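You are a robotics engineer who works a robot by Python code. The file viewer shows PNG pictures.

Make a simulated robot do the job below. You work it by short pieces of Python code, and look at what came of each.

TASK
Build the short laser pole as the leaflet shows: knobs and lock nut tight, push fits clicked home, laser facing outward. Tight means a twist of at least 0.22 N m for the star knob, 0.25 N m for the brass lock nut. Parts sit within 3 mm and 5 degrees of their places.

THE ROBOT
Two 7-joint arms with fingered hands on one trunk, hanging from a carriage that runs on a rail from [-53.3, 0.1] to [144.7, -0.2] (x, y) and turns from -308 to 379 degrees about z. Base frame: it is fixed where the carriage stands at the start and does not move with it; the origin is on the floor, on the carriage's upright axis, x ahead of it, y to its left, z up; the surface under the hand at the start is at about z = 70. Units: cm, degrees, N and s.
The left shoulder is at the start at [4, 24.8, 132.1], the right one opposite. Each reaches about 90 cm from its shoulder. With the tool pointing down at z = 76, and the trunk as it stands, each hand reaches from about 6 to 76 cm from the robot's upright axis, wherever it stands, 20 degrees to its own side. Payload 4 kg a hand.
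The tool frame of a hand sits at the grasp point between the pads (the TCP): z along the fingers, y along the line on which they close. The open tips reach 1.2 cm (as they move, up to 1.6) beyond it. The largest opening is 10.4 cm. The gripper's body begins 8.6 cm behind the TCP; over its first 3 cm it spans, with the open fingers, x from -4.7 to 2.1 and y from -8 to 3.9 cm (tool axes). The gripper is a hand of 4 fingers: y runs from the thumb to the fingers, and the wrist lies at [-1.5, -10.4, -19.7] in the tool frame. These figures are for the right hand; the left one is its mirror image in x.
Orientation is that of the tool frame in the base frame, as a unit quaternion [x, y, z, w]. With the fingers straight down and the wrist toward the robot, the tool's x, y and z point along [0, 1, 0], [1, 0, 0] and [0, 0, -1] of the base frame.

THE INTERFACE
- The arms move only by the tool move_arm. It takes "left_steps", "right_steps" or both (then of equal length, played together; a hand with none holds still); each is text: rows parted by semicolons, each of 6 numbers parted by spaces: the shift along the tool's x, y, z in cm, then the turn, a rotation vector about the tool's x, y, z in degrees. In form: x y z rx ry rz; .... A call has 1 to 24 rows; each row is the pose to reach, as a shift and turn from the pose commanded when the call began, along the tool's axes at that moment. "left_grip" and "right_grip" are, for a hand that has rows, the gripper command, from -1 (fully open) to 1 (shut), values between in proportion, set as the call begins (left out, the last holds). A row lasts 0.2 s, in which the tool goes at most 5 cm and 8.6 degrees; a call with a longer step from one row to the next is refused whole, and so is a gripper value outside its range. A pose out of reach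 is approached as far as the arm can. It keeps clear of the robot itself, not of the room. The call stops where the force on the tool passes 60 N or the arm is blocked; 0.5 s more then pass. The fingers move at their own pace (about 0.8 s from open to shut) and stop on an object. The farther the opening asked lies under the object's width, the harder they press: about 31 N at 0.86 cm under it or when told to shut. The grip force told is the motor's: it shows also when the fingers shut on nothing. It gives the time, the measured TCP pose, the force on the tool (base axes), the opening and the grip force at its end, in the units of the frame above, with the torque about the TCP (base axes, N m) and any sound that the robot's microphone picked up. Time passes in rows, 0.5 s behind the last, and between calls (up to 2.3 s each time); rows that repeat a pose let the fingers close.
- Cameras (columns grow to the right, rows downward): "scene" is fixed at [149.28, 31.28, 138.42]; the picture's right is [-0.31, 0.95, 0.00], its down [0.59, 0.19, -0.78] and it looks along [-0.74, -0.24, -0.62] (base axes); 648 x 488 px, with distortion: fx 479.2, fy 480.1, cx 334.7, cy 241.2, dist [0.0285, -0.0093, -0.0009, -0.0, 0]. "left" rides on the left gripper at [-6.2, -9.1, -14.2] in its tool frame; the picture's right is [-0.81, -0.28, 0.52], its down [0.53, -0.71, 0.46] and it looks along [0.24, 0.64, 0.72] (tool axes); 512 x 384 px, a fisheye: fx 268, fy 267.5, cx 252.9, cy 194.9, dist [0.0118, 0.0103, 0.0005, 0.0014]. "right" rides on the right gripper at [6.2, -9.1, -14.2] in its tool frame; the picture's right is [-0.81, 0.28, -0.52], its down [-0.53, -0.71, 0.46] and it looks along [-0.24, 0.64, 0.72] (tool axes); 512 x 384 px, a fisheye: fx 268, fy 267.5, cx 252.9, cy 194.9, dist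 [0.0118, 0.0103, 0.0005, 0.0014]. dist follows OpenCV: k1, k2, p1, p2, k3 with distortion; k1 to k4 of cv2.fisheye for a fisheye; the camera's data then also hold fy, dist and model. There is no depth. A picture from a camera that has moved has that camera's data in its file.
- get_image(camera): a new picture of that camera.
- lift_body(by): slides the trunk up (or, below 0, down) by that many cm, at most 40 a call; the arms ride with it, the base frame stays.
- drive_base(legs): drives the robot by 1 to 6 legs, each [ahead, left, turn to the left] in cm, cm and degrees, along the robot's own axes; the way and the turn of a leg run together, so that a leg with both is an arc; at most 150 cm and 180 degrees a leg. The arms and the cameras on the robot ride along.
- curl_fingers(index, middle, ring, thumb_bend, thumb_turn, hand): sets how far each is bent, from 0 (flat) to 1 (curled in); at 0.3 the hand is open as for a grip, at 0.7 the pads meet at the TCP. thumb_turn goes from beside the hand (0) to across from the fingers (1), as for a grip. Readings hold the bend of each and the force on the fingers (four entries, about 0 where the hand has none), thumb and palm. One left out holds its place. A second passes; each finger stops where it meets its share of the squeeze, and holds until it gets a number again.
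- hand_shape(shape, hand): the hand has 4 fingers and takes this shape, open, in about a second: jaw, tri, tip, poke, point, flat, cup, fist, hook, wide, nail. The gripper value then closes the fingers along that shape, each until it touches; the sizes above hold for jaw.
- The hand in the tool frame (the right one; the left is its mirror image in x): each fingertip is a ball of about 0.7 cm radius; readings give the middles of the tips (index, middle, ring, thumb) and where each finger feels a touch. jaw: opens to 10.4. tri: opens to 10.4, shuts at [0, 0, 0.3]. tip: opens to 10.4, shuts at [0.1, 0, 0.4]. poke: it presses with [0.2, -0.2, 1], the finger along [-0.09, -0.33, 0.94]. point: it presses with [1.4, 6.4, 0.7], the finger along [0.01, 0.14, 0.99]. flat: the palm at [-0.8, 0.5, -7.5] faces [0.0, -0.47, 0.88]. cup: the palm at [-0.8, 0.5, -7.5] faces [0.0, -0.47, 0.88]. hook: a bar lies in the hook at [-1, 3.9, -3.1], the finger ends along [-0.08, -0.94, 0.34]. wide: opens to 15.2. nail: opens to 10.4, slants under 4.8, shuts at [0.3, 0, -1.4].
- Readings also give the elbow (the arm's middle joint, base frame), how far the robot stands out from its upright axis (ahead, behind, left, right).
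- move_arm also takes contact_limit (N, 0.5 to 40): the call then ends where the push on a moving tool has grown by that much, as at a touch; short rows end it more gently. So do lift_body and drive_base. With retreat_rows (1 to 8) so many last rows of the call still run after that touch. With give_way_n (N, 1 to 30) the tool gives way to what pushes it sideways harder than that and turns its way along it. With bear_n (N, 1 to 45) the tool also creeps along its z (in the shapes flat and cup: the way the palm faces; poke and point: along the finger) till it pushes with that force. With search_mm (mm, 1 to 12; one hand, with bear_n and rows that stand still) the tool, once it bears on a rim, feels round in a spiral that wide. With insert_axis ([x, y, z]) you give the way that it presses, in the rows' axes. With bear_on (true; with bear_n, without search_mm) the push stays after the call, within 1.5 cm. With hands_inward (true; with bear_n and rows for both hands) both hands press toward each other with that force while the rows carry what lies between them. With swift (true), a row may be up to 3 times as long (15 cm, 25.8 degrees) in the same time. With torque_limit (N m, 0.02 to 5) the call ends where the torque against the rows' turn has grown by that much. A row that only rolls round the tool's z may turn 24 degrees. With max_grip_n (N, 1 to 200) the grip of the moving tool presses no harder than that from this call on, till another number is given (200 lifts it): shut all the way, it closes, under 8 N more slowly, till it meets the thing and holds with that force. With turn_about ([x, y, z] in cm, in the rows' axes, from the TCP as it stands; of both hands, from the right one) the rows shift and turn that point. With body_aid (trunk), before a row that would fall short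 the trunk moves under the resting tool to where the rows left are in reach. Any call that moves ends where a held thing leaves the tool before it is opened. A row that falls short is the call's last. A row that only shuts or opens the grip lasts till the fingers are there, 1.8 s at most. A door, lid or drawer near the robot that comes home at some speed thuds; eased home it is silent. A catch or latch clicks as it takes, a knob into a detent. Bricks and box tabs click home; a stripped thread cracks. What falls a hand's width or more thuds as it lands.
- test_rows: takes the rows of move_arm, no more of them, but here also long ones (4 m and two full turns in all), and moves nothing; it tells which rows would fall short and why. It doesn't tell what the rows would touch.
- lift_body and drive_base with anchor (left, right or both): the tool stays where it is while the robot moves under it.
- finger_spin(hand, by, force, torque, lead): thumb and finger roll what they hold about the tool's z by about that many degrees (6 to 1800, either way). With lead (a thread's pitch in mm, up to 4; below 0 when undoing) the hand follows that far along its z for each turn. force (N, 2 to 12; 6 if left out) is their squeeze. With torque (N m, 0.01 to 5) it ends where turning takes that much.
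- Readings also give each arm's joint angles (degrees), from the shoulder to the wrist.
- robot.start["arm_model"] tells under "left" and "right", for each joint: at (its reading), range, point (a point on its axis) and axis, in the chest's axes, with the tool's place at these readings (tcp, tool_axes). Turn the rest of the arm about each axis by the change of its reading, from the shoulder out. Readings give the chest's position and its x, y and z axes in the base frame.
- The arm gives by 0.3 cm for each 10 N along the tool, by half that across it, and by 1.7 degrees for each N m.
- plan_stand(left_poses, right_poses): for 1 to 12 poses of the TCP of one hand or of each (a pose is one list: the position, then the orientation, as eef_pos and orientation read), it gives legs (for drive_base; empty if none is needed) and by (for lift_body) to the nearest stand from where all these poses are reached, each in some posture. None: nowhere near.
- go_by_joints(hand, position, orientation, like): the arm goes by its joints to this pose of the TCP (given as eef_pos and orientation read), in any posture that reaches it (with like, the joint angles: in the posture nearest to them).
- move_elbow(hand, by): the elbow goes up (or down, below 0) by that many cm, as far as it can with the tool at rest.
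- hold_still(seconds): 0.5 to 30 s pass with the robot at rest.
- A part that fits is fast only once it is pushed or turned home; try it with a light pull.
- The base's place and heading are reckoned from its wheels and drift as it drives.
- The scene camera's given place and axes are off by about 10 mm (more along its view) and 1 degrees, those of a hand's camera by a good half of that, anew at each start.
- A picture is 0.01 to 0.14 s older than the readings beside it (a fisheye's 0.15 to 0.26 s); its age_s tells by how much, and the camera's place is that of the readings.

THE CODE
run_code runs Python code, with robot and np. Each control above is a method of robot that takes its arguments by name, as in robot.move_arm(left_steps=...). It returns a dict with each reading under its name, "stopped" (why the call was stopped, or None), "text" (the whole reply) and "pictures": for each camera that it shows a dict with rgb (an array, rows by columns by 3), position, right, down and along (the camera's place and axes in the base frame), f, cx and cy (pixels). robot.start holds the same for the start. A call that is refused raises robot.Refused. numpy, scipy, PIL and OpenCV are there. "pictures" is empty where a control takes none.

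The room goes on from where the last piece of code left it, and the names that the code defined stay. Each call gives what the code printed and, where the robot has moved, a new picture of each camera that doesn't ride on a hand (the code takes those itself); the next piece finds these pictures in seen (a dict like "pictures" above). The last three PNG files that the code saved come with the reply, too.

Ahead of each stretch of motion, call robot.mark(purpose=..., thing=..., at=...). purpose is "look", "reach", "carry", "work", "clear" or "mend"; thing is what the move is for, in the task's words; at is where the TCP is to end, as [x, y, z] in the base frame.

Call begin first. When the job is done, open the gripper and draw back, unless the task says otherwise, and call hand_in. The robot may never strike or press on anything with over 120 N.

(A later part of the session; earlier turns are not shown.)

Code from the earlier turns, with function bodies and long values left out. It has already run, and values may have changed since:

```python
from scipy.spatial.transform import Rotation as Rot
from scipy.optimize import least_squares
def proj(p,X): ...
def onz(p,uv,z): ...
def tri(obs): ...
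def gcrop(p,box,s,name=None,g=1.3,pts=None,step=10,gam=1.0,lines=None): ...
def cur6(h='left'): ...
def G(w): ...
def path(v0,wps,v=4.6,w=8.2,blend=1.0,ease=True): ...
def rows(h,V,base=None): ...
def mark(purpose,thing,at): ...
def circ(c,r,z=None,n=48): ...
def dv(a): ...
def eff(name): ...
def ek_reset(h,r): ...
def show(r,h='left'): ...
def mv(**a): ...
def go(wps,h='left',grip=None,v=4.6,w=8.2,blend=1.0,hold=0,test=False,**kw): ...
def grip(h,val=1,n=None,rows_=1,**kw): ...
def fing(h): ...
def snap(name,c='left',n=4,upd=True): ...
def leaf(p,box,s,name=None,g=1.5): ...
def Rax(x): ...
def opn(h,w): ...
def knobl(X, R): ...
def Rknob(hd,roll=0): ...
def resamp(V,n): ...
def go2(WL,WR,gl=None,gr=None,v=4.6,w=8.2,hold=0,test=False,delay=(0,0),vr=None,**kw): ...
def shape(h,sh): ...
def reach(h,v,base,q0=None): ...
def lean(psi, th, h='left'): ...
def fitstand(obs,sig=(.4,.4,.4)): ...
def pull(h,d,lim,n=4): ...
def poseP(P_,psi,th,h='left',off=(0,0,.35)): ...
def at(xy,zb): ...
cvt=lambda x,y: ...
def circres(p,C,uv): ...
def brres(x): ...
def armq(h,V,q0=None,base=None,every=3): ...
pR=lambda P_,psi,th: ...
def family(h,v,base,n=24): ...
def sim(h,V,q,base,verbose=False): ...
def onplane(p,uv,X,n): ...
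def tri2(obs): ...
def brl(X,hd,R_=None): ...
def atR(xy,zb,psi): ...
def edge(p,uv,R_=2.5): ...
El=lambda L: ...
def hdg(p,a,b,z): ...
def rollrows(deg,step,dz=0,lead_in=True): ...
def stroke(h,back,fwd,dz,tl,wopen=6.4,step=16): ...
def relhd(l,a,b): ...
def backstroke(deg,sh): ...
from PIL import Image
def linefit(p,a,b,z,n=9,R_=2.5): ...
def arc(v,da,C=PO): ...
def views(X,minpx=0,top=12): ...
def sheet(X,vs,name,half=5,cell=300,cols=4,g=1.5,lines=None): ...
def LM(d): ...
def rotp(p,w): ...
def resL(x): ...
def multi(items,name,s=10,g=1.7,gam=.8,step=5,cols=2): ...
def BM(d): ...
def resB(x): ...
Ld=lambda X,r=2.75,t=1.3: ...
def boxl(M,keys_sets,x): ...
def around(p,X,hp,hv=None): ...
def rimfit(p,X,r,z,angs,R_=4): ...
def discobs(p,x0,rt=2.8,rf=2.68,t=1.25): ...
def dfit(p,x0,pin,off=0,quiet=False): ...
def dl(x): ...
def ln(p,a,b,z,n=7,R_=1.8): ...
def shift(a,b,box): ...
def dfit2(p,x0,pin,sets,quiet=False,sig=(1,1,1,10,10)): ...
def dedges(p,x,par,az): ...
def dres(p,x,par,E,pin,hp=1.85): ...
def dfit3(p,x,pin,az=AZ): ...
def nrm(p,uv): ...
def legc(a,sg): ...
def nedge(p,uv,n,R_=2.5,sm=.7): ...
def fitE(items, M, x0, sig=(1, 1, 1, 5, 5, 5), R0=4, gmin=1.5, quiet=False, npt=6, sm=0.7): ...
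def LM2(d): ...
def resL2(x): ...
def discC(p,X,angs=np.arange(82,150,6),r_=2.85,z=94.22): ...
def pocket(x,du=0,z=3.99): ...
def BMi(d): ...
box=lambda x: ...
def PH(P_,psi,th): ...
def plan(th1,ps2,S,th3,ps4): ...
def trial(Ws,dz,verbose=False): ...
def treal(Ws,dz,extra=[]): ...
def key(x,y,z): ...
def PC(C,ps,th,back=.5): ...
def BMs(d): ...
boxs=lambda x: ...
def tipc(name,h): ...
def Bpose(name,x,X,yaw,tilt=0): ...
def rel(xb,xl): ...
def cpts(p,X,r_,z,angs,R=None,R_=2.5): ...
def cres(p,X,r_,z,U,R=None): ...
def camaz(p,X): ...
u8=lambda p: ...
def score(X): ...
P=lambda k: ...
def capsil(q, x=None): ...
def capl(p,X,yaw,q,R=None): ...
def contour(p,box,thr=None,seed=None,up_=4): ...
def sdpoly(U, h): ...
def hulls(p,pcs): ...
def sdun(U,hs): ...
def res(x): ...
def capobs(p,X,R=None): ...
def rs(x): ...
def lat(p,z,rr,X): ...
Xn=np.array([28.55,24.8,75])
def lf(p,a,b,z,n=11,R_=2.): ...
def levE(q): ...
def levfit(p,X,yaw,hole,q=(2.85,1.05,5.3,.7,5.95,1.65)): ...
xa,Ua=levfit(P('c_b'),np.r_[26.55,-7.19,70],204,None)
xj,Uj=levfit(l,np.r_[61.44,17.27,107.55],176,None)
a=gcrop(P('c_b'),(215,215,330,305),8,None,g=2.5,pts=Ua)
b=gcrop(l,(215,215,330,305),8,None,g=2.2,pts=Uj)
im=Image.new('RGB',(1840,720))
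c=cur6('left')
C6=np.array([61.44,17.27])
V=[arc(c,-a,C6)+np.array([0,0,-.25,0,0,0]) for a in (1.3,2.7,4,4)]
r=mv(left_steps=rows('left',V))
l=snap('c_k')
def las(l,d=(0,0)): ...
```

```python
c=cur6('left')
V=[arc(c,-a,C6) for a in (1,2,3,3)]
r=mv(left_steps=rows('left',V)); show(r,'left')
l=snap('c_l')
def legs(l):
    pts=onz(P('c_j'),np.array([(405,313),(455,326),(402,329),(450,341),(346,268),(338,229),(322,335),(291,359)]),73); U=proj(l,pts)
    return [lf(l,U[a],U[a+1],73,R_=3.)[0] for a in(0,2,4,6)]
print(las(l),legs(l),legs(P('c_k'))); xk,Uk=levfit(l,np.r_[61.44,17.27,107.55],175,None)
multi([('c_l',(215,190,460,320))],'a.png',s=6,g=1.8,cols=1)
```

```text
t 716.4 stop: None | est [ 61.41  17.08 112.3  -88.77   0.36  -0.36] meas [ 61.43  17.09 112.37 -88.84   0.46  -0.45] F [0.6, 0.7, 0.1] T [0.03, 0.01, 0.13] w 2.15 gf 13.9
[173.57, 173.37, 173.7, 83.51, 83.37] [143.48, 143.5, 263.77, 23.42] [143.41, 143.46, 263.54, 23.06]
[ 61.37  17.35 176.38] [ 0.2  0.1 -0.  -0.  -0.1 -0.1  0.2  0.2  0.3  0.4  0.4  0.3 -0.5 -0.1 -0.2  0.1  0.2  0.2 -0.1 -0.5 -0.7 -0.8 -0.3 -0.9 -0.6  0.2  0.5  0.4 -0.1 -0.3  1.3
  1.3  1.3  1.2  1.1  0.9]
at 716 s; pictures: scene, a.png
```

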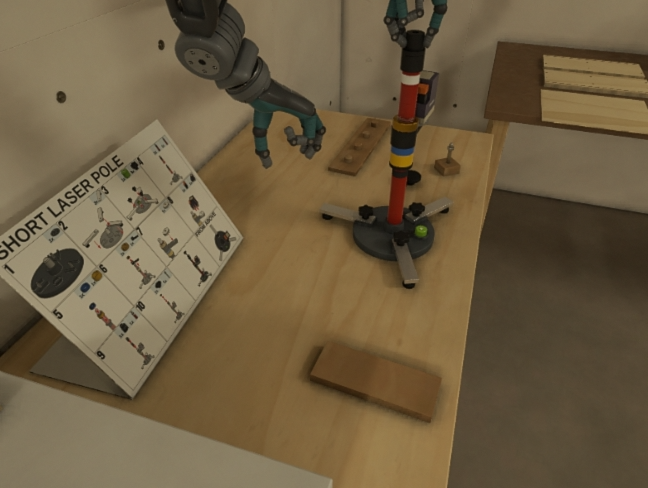

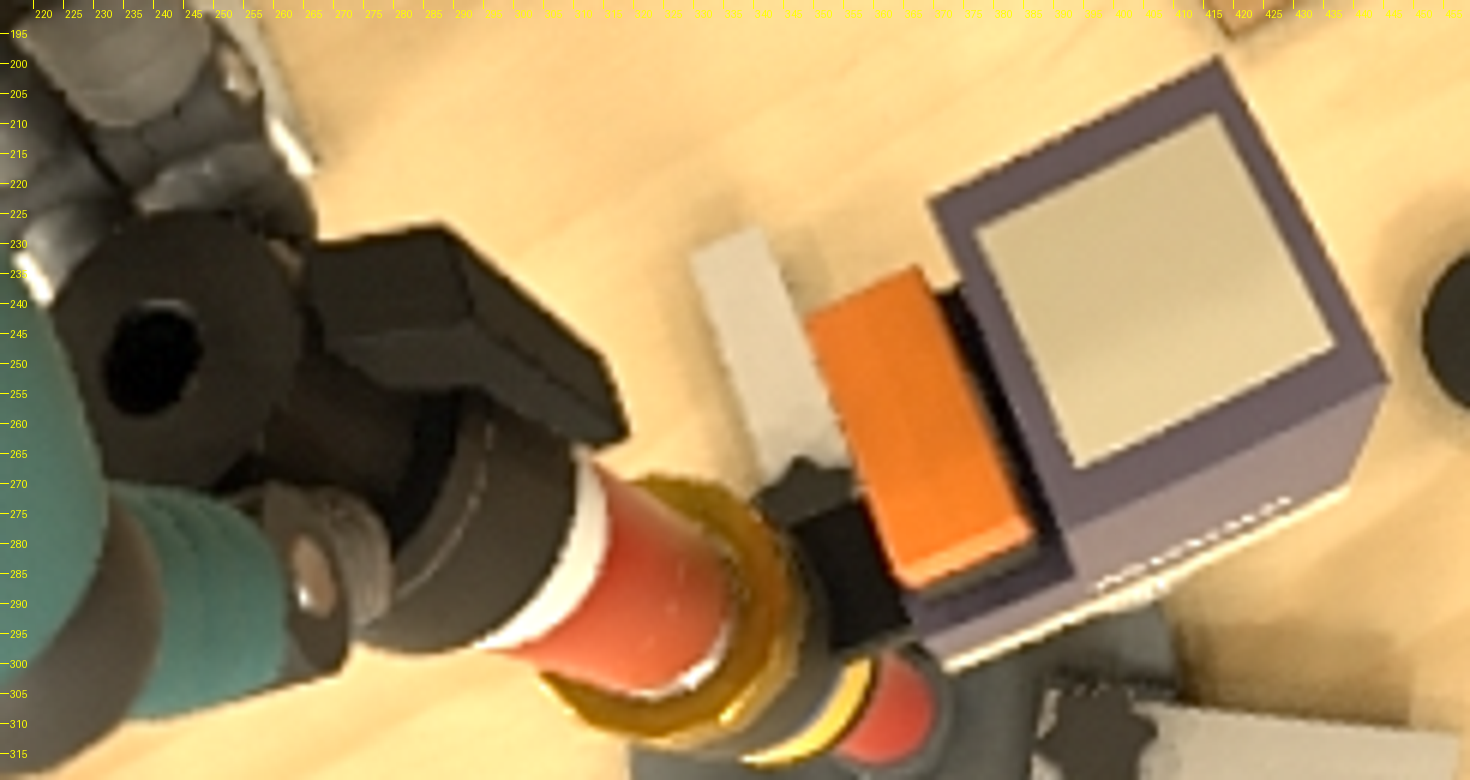

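```python
multi([('c_j',(222,215,328,285)),('c_l',(222,215,328,285))],'a.png',s=11,g=3.6,gam=.9,cols=1)
```

```text
at 716 s; pictures: a.png
```

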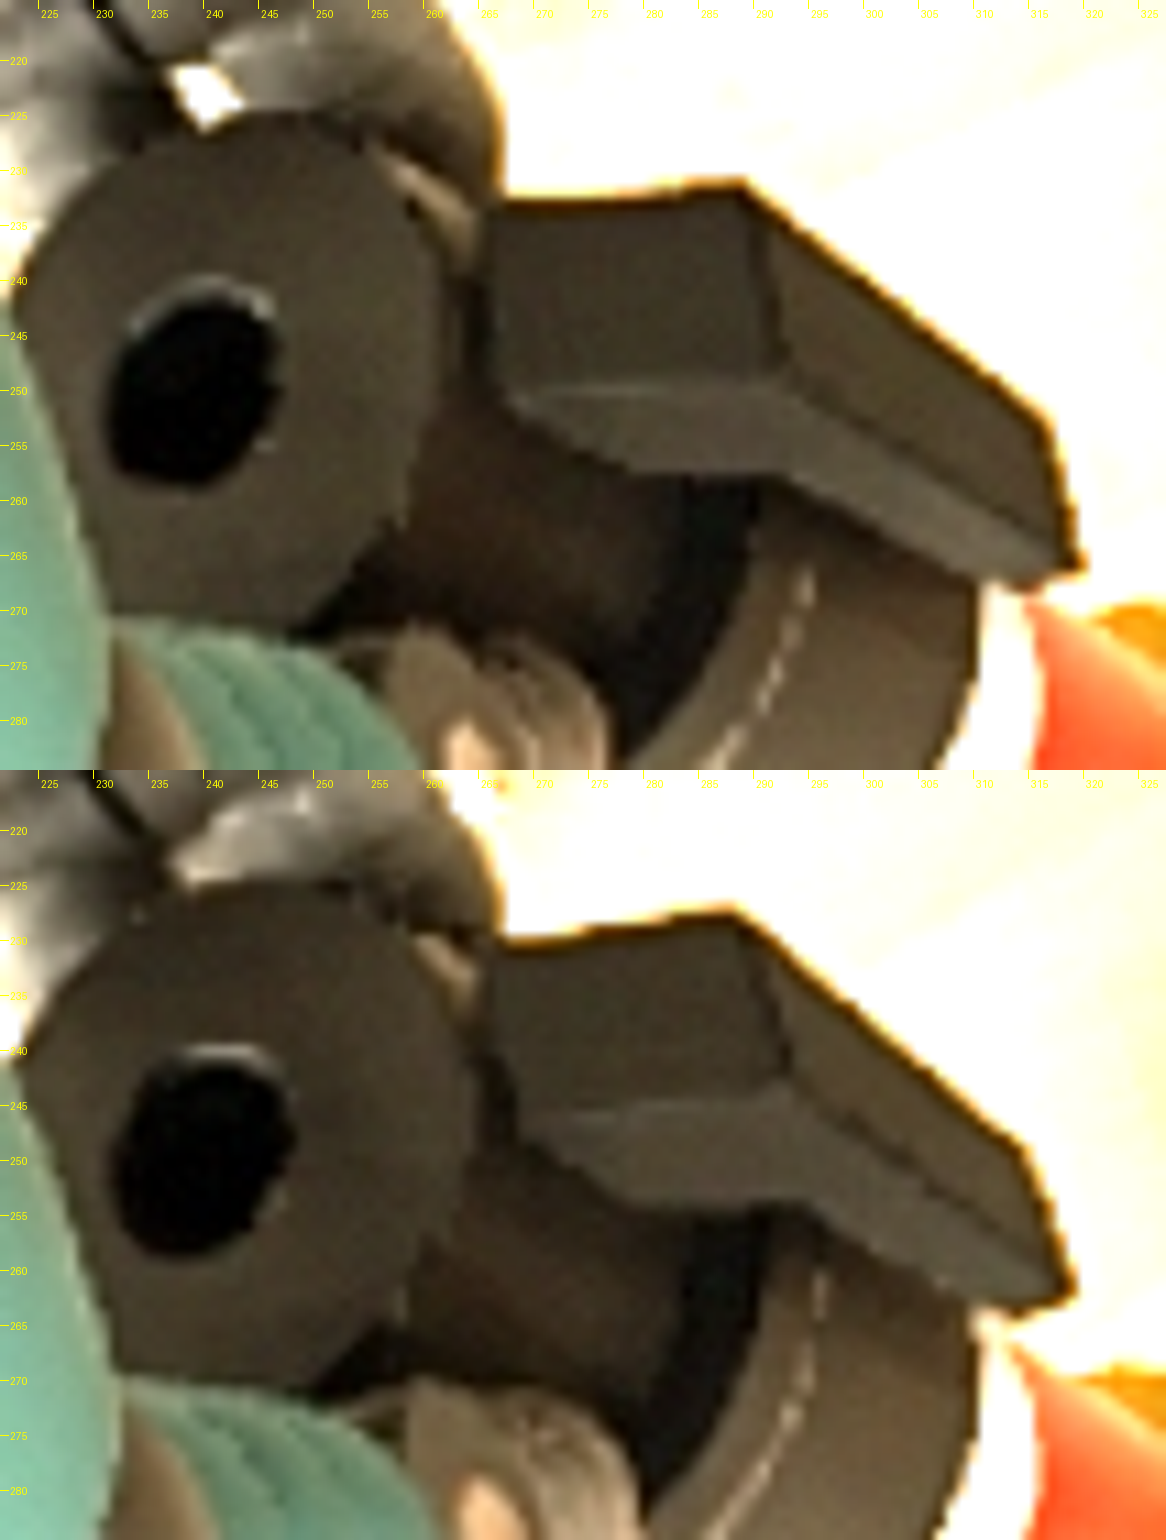

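```python
OB={'c_j':(107.55,[(239,249.7),(289.5,230.7),(292.5,249.2),(317,252.3),(320.3,266.2),(265.7,232.7),(266.8,250.6)]),
'c_l':(107.55,[(239.8,249.3),(289,226.8),(293.3,243.8),(315,248.8),(319.5,262.3),(266,230),(268.8,246.3)]),
'c_b':(70,[(241.3,253.3),(292.7,236),(294.7,255),(317.7,257),(321,271),(267.5,236.3),(269,256)]),
'c_a':(70,[(280,267.7),(321.8,253.2),(323.3,268.3),(337.7,268.5),(339.7,279),(303,254.5),(304,268.8)])}
PQ={k:P(k) for k in OB}
def res(x):
    ro,w,zo,zb,ri,zi=x[:6]; M=np.array([[0,0,6.25],[ro,w/2,zo],[ro,-w/2,zo],[ro,w/2,zb],[ro,-w/2,zb],[ri,w/2,zi],[ri,-w/2,zi]]); o=[]
    for i,(k,(z,U)) in enumerate(OB.items()):
        y=x[6+4*i:10+4*i]; yaw=y[2] if k!='c_a' else x[16]
        o.append((proj(PQ[k],np.r_[y[:2],z+y[3]]+Rot.from_euler('z',yaw,degrees=True).apply(M))-U).ravel()/.5); o.append([y[3]/.1])
    o.append([(x[16]-204.3)/1.,x[20]-204]); return np.concatenate(o)
o=least_squares(res,[2.85,1.05,5.3,.7,1.65,5.95,61.4,17.3,177,0,61.4,17.3,175,0,26.55,-7.2,204,0,26.65,-7.4,204,0],loss='soft_l1'); print(o.x.round(2)); print(np.sqrt(np.diag(np.linalg.inv(o.jac.T@o.jac)))[[8,12,16]],np.abs(o.fun).max())
```

```text
[  2.91   1.07   5.5    1.11   1.76   6.23  61.41  17.29 174.59   0.06  61.38  17.31 172.89  -0.1   26.56  -7.18 201.88   0.02  26.64  -7.39 204.     0.  ]
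[1.18 1.19 0.9 ] 3.283914230713208
at 716 s; pictures: none, as the robot has not moved
```

```python
ks=['l_x','l_v','L27','L90']
for nm,U in(('top',[(81,343.3),(130.3,352.2),(247.7,12.3),(313.3,357.2)]),('hole',[(122.3,350),(164,355.5),(264,41),(330,353.4)]),('ctop',[(89.5,344.6),(137.3,353),(250.3,17.5),(316.2,356.2)])):
    print(nm,tri([(P(k),u) for k,u in zip(ks,U)]))
def pinl(p,X,R=None,q=None):
    R=R or Rot.identity(); zt,zc1,zc0,zb,r0,rc=q or qN; f=lambda r_,z:proj(p,X+R.apply(circ([0,0,z],r_)))
    hs=hulls(p,[X+R.apply(np.r_[circ([0,0,a],r_),circ([0,0,b],r_)]) for r_,a,b in((r0,zc1,zt),(rc,zc0,zc1),(r0,zb,zc0))])
    return hs+[f(r0,zt),f(rc,zc1)]
qN=(0,-1.1,-1.7,-5.8,.45,.85)
XN=np.array([28.55,24.8,78.15])
multi([('l_x',around(P('l_x'),Xn,34,22),pinl(P('l_x'),XN)),('l_v',around(P('l_v'),Xn,34,22),pinl(P('l_v'),XN)),('L27',(225,0,290,55),pinl(P('L27'),XN)),('L90',(300,335,365,384),pinl(P('L90'),XN))],'a.png',s=13,g=1.5)
a=leaf(P('L31'),(15,21,5,9.5),200,g=1.7); b=leaf(P('L30'),(15,21,5,9.5),200,g=1.7); im=Image.new('RGB',(1800,675)); im.paste(a.resize((900,675)),(0,0)); im.paste(b.resize((900,675)),(900,0)); im.save('b.png')
```

```text
top (array([28.74, 25.08, 78.25]), [[0.0, -1.4], [1.0, -1.7], [0.9, -0.4], [-3.3, 0.1]])
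hole (array([28.73, 25.09, 72.52]), [[-0.1, -1.4], [0.7, -1.8], [1.3, -0.4], [-2.9, 0.6]])
ctop (array([28.69, 25.07, 77.22]), [[-0.4, -1.1], [0.7, -1.7], [1.3, -0.2], [-2.7, 0.9]])
at 716 s; pictures: a.png, b.png
```

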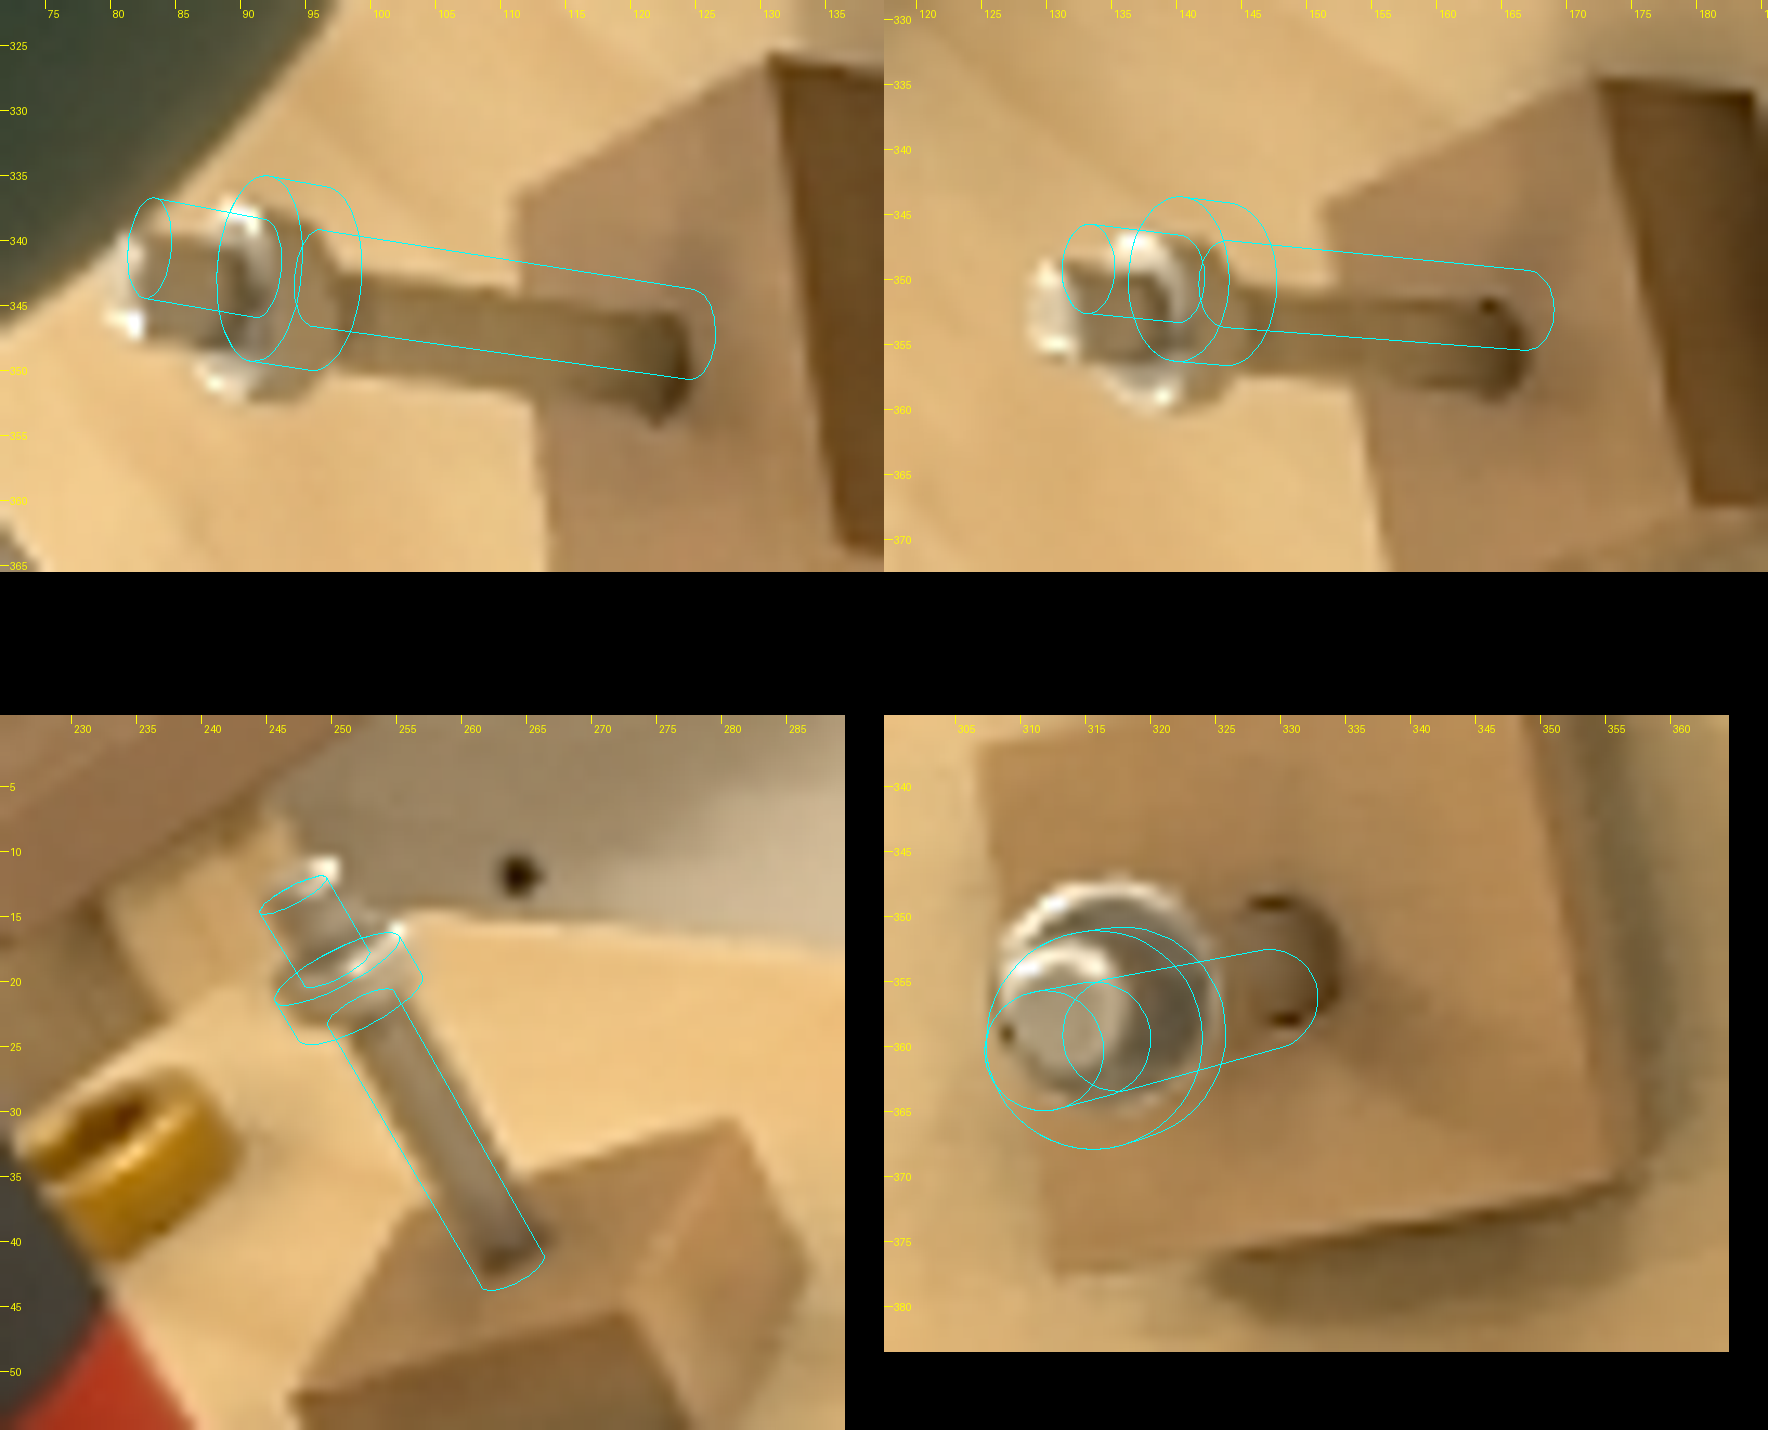

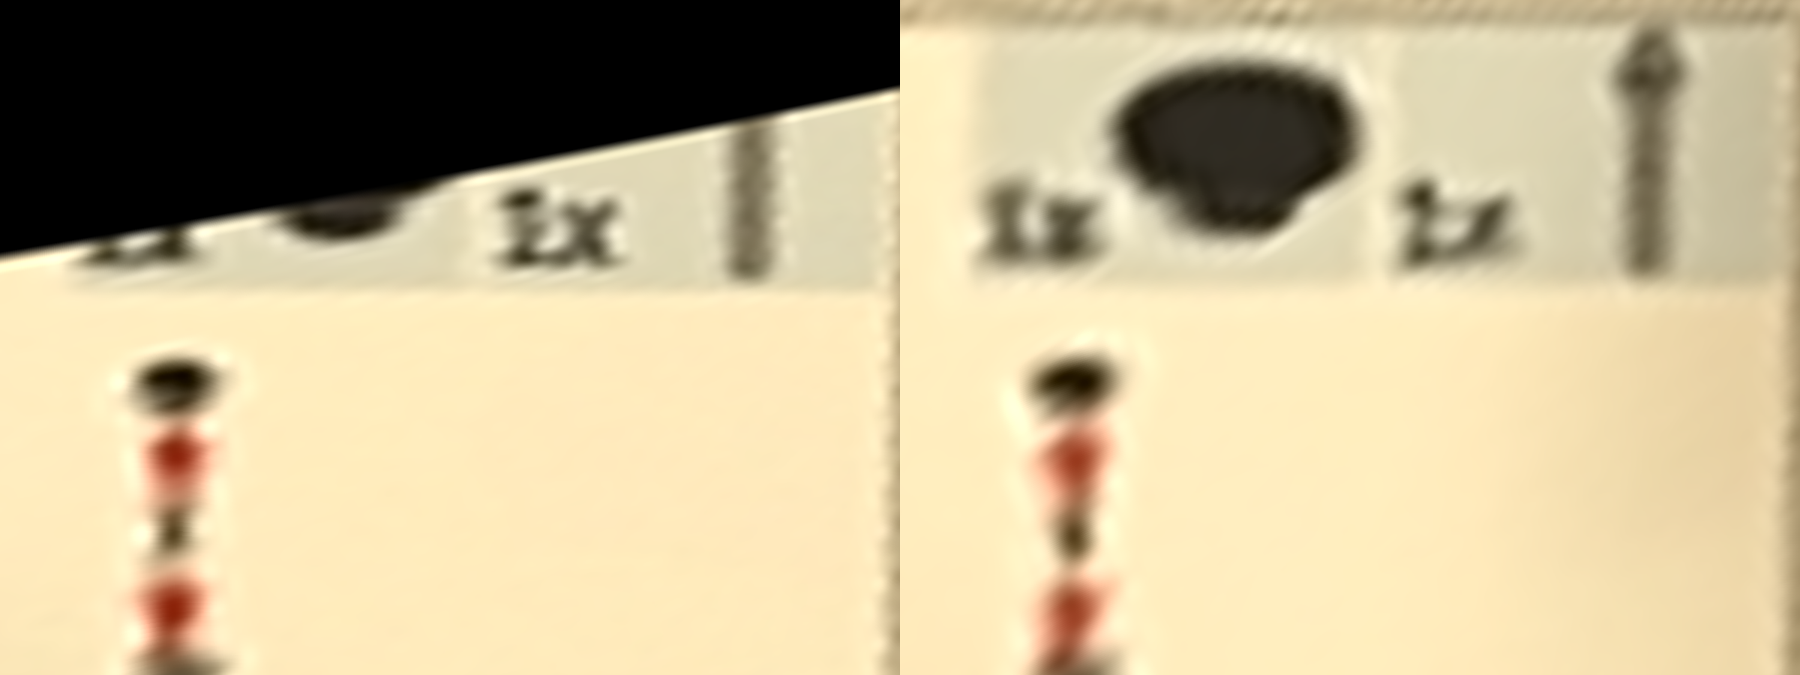

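```python
c=cur6('left'); NX=np.array([28.7,25.2])
W1=[[c[0],c[1],117.5,c[3],0,0],[47,21,110,-85,0,0],[32,24.5,89,-80,0,0],[*NX,83,-80,0,0],[*NX,80.3,-80,0,0]]
W2=[[*NX,76,-80,0,0],[*NX,84,-80,0,0],[44,22,110,-82,0,0],[55,19,121,-84,0,0],[61.4,17.2,122,-85,0,0],[61.4,17.2,117,-85,0,0]]
go(W1+W2,'left',test=True); V=path(c,W1+W2,4.6,8.2,1.0); armq('left',V,every=2); print(V[:5])
```

```text
27 rows: every row is in reach
[ 61.  17. 115. -89.   0.  -0.] q [ 55.   0. -90. 101.  92. -88. -77.] err 0.0 el [ 27.  31. 132.]
[ 54.  19. 113. -87.   0.  -0.] q [ 59.  14. -93. 111.  95. -84. -80.] err 0.0 el [ 19.  33. 134.]
[ 46.  21. 109. -85.   0.   0.] q [ 57.  27. -96. 114.  92. -81. -88.] err 0.0 el [ 12.  30. 134.]
[ 41.  22. 101. -83.   0.   0.] q [ 50.  35. -97. 108.  86. -77. -99.] err 0.0 el [  8.  27. 132.]
[ 36.  24.  94. -81.   0.   0.] q [  43.   38.  -95.   99.   83.  -74. -111.] err 0.0 el [  6.  24. 131.]
[ 31.  25.  87. -80.   0.   0.] q [  36.   38.  -92.   84.   82.  -71. -124.] err 0.0 el [  7.  21. 128.]
[ 29.  25.  78. -80.   0.   0.] q [  29.   28.  -88.   61.   82.  -68. -138.] err 0.0 el [ 11.  20. 125.]
[ 31.  25.  87. -80.   0.   0.] q [  33.   38.  -87.   85.   79.  -74. -124.] err 0.0 el [  6.  20. 128.]
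[ 35.  24.  95. -81.   0.   0.] q [  37.   40.  -86.  100.   79.  -79. -111.] err 0.0 el [  6.  22. 129.]
[ 40.  23. 103. -81.   0.   0.] q [ 43.  38. -87. 111.  83. -84. -99.] err 0.0 el [  7.  24. 131.]
[ 45.  22. 110. -82.   0.   0.] q [ 52.  32. -88. 117.  90. -86. -87.] err 0.0 el [ 10.  28. 133.]
[ 51.  20. 117. -83.   0.   0.] q [ 60.  21. -89. 117.  97. -85. -76.] err 0.0 el [ 16.  32. 135.]
[ 58.  18. 121. -84.   0.   0.] q [ 67.   6. -89. 111. 103. -83. -70.] err 0.0 el [ 24.  35. 138.]
[ 61.  17. 117. -85.   0.   0.] q [ 64.   0. -93. 103.  99. -80. -73.] err 0.0 el [ 27.  34. 137.]
[[ 61.13  17.18 114.78 -88.71   0.2   -0.19]
 [ 57.53  18.15 115.42 -87.77   0.    -0.  ]
 [ 53.61  19.21 113.44 -86.74   0.    -0.  ]
 [ 49.74  20.25 111.34 -85.71   0.     0.  ]
 [ 46.27  21.15 108.6  -84.73   0.     0.  ]]
at 716 s; pictures: scene
```

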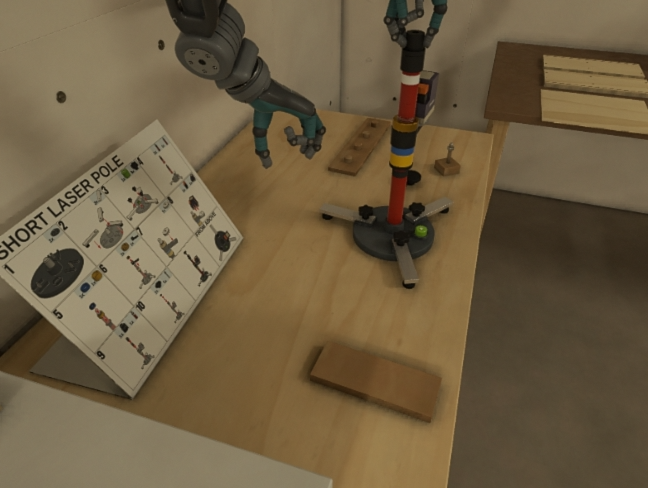

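```python
c=cur6('left'); mark('clear','black cap',[c[0],c[1],118])
r=opn('left',4.6); ek_reset('left',r)
c=cur6('left')
W1=[[c[0],c[1],119.5,c[3],0,0],[47,21,111,-84,0,0],[32,24.5,89,-76,0,0],[*NX,83.5,-75,0,0],[*NX,80.6,-75,0,0]]
print(path(c,W1,4.4,8.2,1.0)[:4])
mark('reach','pin',[*NX,80.6])
r=go(W1,'left',v=4.4,hold=3); fing('left')
l=snap('n_a'); s=snap('s_na','scene')
gcrop(l,(200,170,400,350),6,'a.png',g=1.5,gam=.8,lines=pinl(l,np.r_[NX,78.25],q=(0,-1,-1.6,-5.75,.45,.85)))
```

```text
t 717.6 stop: None | est [ 61.42  17.11 112.31 -88.82   0.42  -0.41] meas [ 61.47  17.18 112.29 -89.06   0.58  -0.57] F [-0.06, 0.27, 0.31] T [0.02, 0.01, 0.01] w 4.65 gf 0.0
[[ 61.44  17.18 114.55 -89.05   0.4   -0.39]
 [ 60.11  17.53 118.06 -88.59   0.05  -0.05]
 [ 56.46  18.5  116.55 -87.31   0.    -0.  ]
 [ 53.    19.41 114.52 -86.1    0.    -0.  ]]
t 721.3 stop: None | est [ 28.48  24.9   80.7  -74.73  -0.21   0.23] meas [ 28.44  24.87  80.7  -74.69  -0.26   0.2 ] F [-0.13, 0.15, -0.26] T [-0.02, 0.0, -0.03] w 4.65 gf 0.1
   tips [[-0.83, 2.94, 0.42], [0.82, 3.09, 0.38], [2.47, -0.68, -5.67], [0.0, -3.1, 0.28]] ff [0.1, 0.1, 0.1, 0.0, 0.0, 0.0] touch None
at 721 s; pictures: scene, a.png
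```

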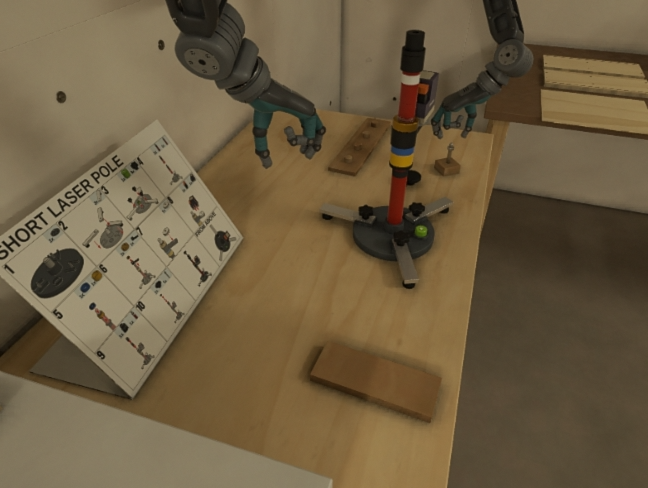

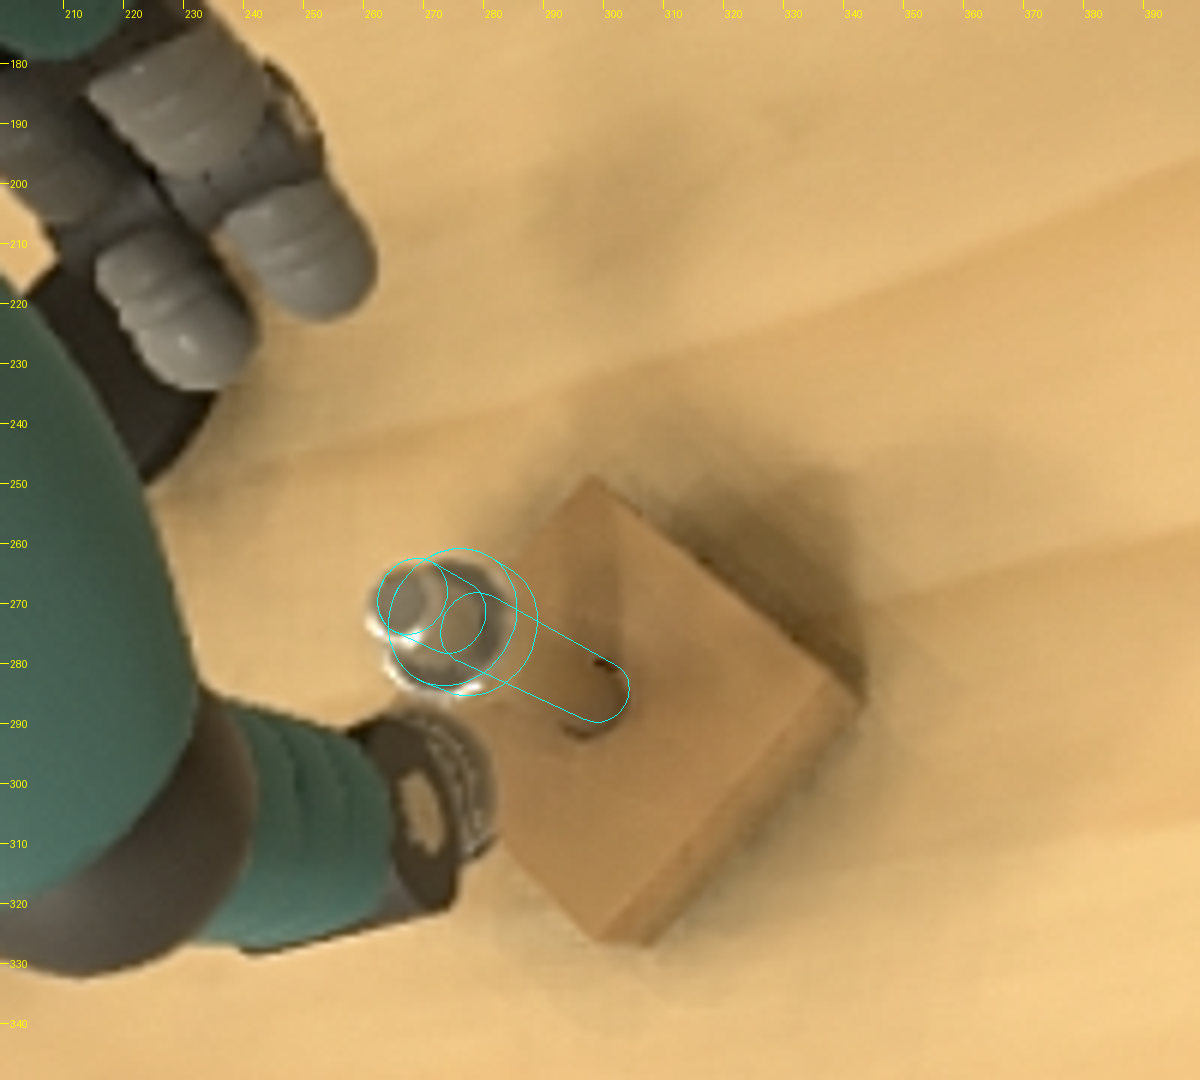

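```python
o2=lambda p,uv,z:np.atleast_2d(onz(p,np.array([uv],float),z))[0]
a=o2(l,(266.5,270),78.25); b=o2(l,(298,285.7),72.5); cc=o2(l,(273.8,273.5),77.25); print(a,b,cc,eff('n_a')[0],cur6('left'))
NX=(a[:2]+b[:2]+cc[:2])/3; T=NX-.12*dv(-75)[:2]
mark('reach','pin',[*T,75.95])
r=go([[*T,79.5,-75,0,0],[*T,75.95,-75,0,0]],'left',v=1.3,hold=2,grip=G(3.0)); fing('left')
l=snap('n_b')
gcrop(l,(200,180,340,320),8,'a.png',g=1.7,gam=.8,step=5,lines=pinl(l,np.r_[NX,78.25],q=(0,-1,-1.6,-5.75,.45,.85))+[proj(l,t) for t in tipc('n_b','left')]); print(eff('n_b')[0])
```

```text
[28.84 25.25 78.25] [28.84 25.25 72.5 ] [28.78 25.28 77.25] [28.49 24.91 80.76] [ 28.49  24.91  80.76 -74.72  -0.22   0.25]
t 722.9 stop: None | est [ 28.81  25.35  75.95 -74.98   0.01   0.01] meas [ 28.85  25.3   75.94 -74.92   0.1    0.13] F [-0.02, 0.24, -0.02] T [0.0, 0.0, -0.04] w 3.01 gf 0.1
   tips [[-0.82, 2.2, 0.37], [0.95, 2.21, 0.41], [2.54, -0.66, -5.51], [0.01, -2.28, 0.34]] ff [0.0, 0.0, 0.1, 0.1, 0.0, 0.1] touch None
[28.8  25.39 75.97]
at 723 s; pictures: scene, a.png
```

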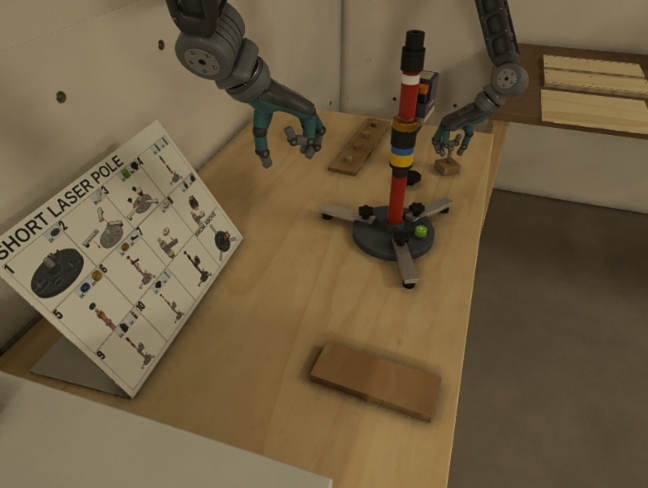

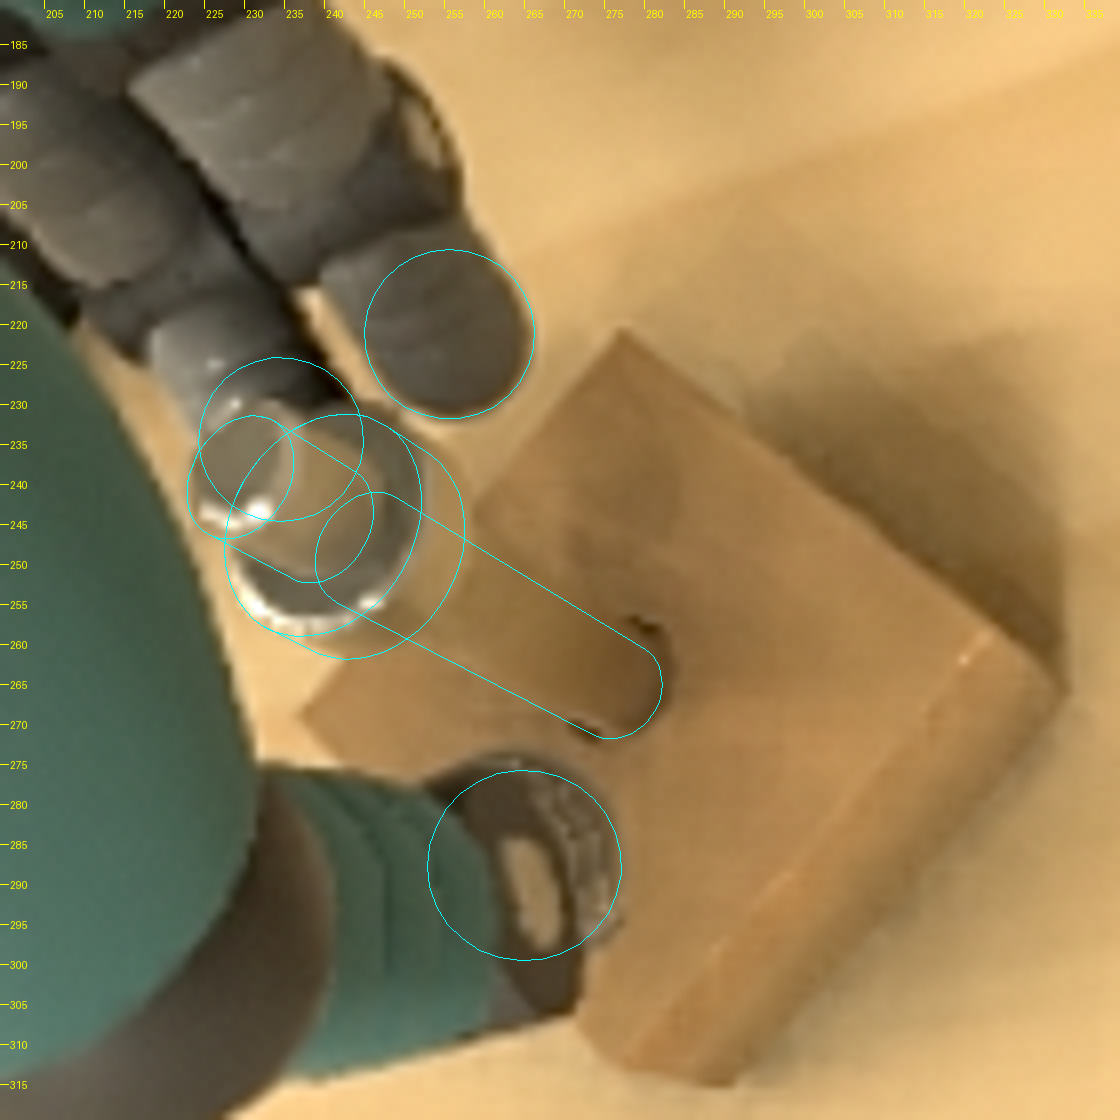

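```python
r=grip('left',1,12,1)
l=snap('n_c')
multi([('n_b',(205,200,305,300)),('n_c',(205,200,305,300))],'a.png',s=9,g=1.7)
```

```text
t 724.8 stop: None | est [ 28.81  25.37  75.97 -74.95   0.05   0.02] meas [ 28.83  25.31  75.93 -74.92   0.1    0.13] F [0.06, 0.03, 0.22] T [-0.01, -0.01, -0.02] w 0.26 gf 12.1
   tips [[-0.86, 0.89, 0.42], [0.85, 0.62, 0.22], [2.5, -0.69, -6.05], [0.03, -0.51, 0.26]] ff [7.8, 5.3, 0.1, 0.1, 9.1, 0.0] touch [[-0.58, 0.86, -0.05], [0.48, 0.56, 0.12], None, [-0.04, -0.1, 0.1]]
at 725 s; pictures: scene, a.png
```

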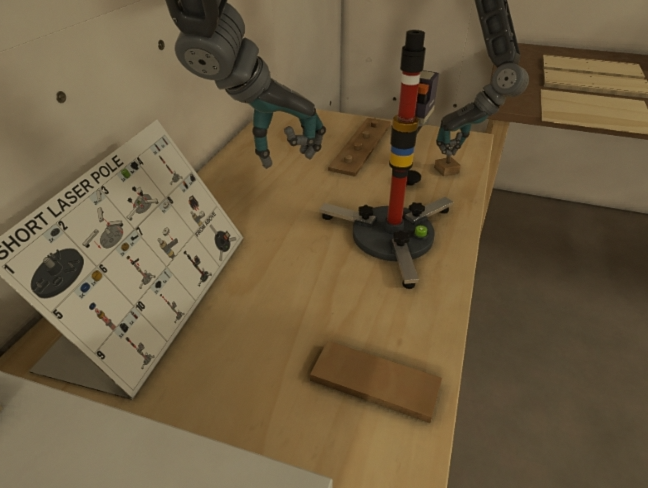

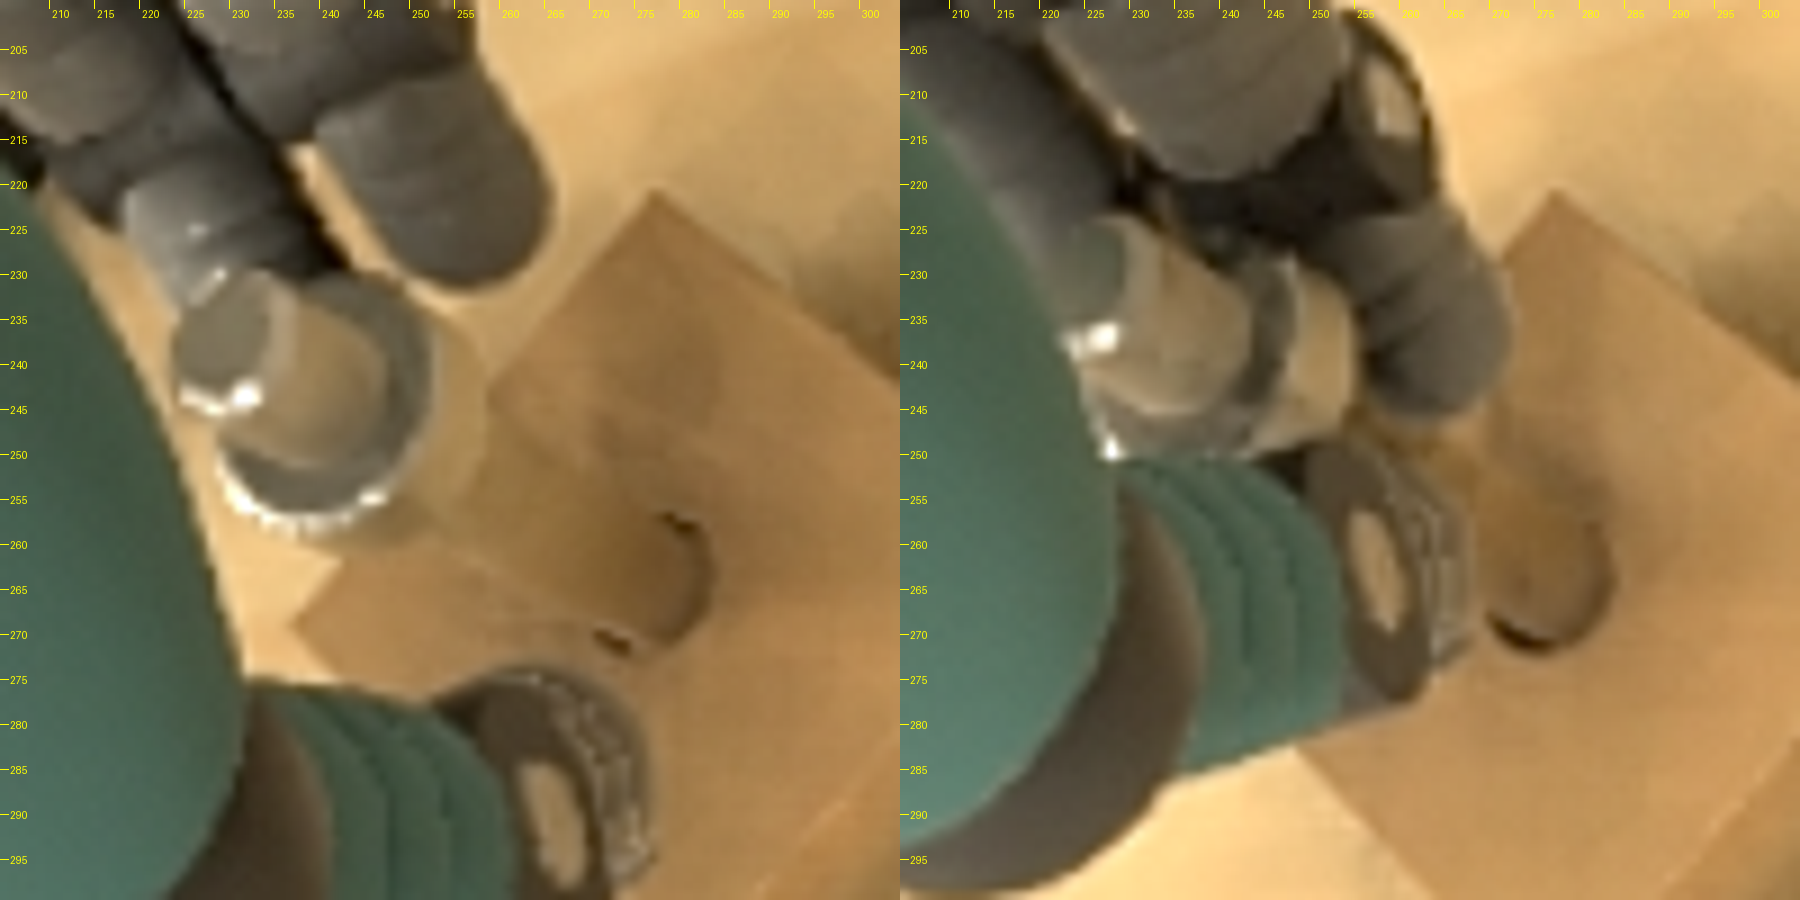

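```python
lb=P('n_b')
a=o2(lb,(229.3,237.5),78.25); b=o2(lb,(277,264),72.5); print(a,b)
t=o2(l,(224.2,230.3),78.25); h_=o2(l,(277.3,263),72.5); print(t,h_)
u=(t-h_)/np.linalg.norm(t-h_); print(u,np.degrees(np.arccos(u[2])))
Rn=Rot.from_rotvec(np.cross([0,0,1],u))
s=snap('s_nc','scene')
multi([('n_c',(205,205,300,285),pinl(l,t,Rn,(0,-1,-1.6,-5.75,.45,.85))),('s_nc',(425,125,480,185))],'a.png',s=11,g=1.8)
```

```text
[28.83 25.16 78.25] [28.77 25.13 72.5 ]
[29.18 24.62 78.25] [28.74 25.07 72.5 ]
[ 0.08 -0.08  0.99] 6.297156386728945
at 725 s; pictures: none, as the robot has not moved
```

```python
multi([('n_c',(205,205,300,285),pinl(l,t,Rn,(0,-1,-1.6,-5.75,.45,.85)))],'a.png',s=12,g=1.8)
multi([('s_na',(425,125,480,185)),('s_nc',(425,125,480,185))],'b.png',s=13,g=1.6)
```

```text
at 725 s; pictures: a.png, b.png
```

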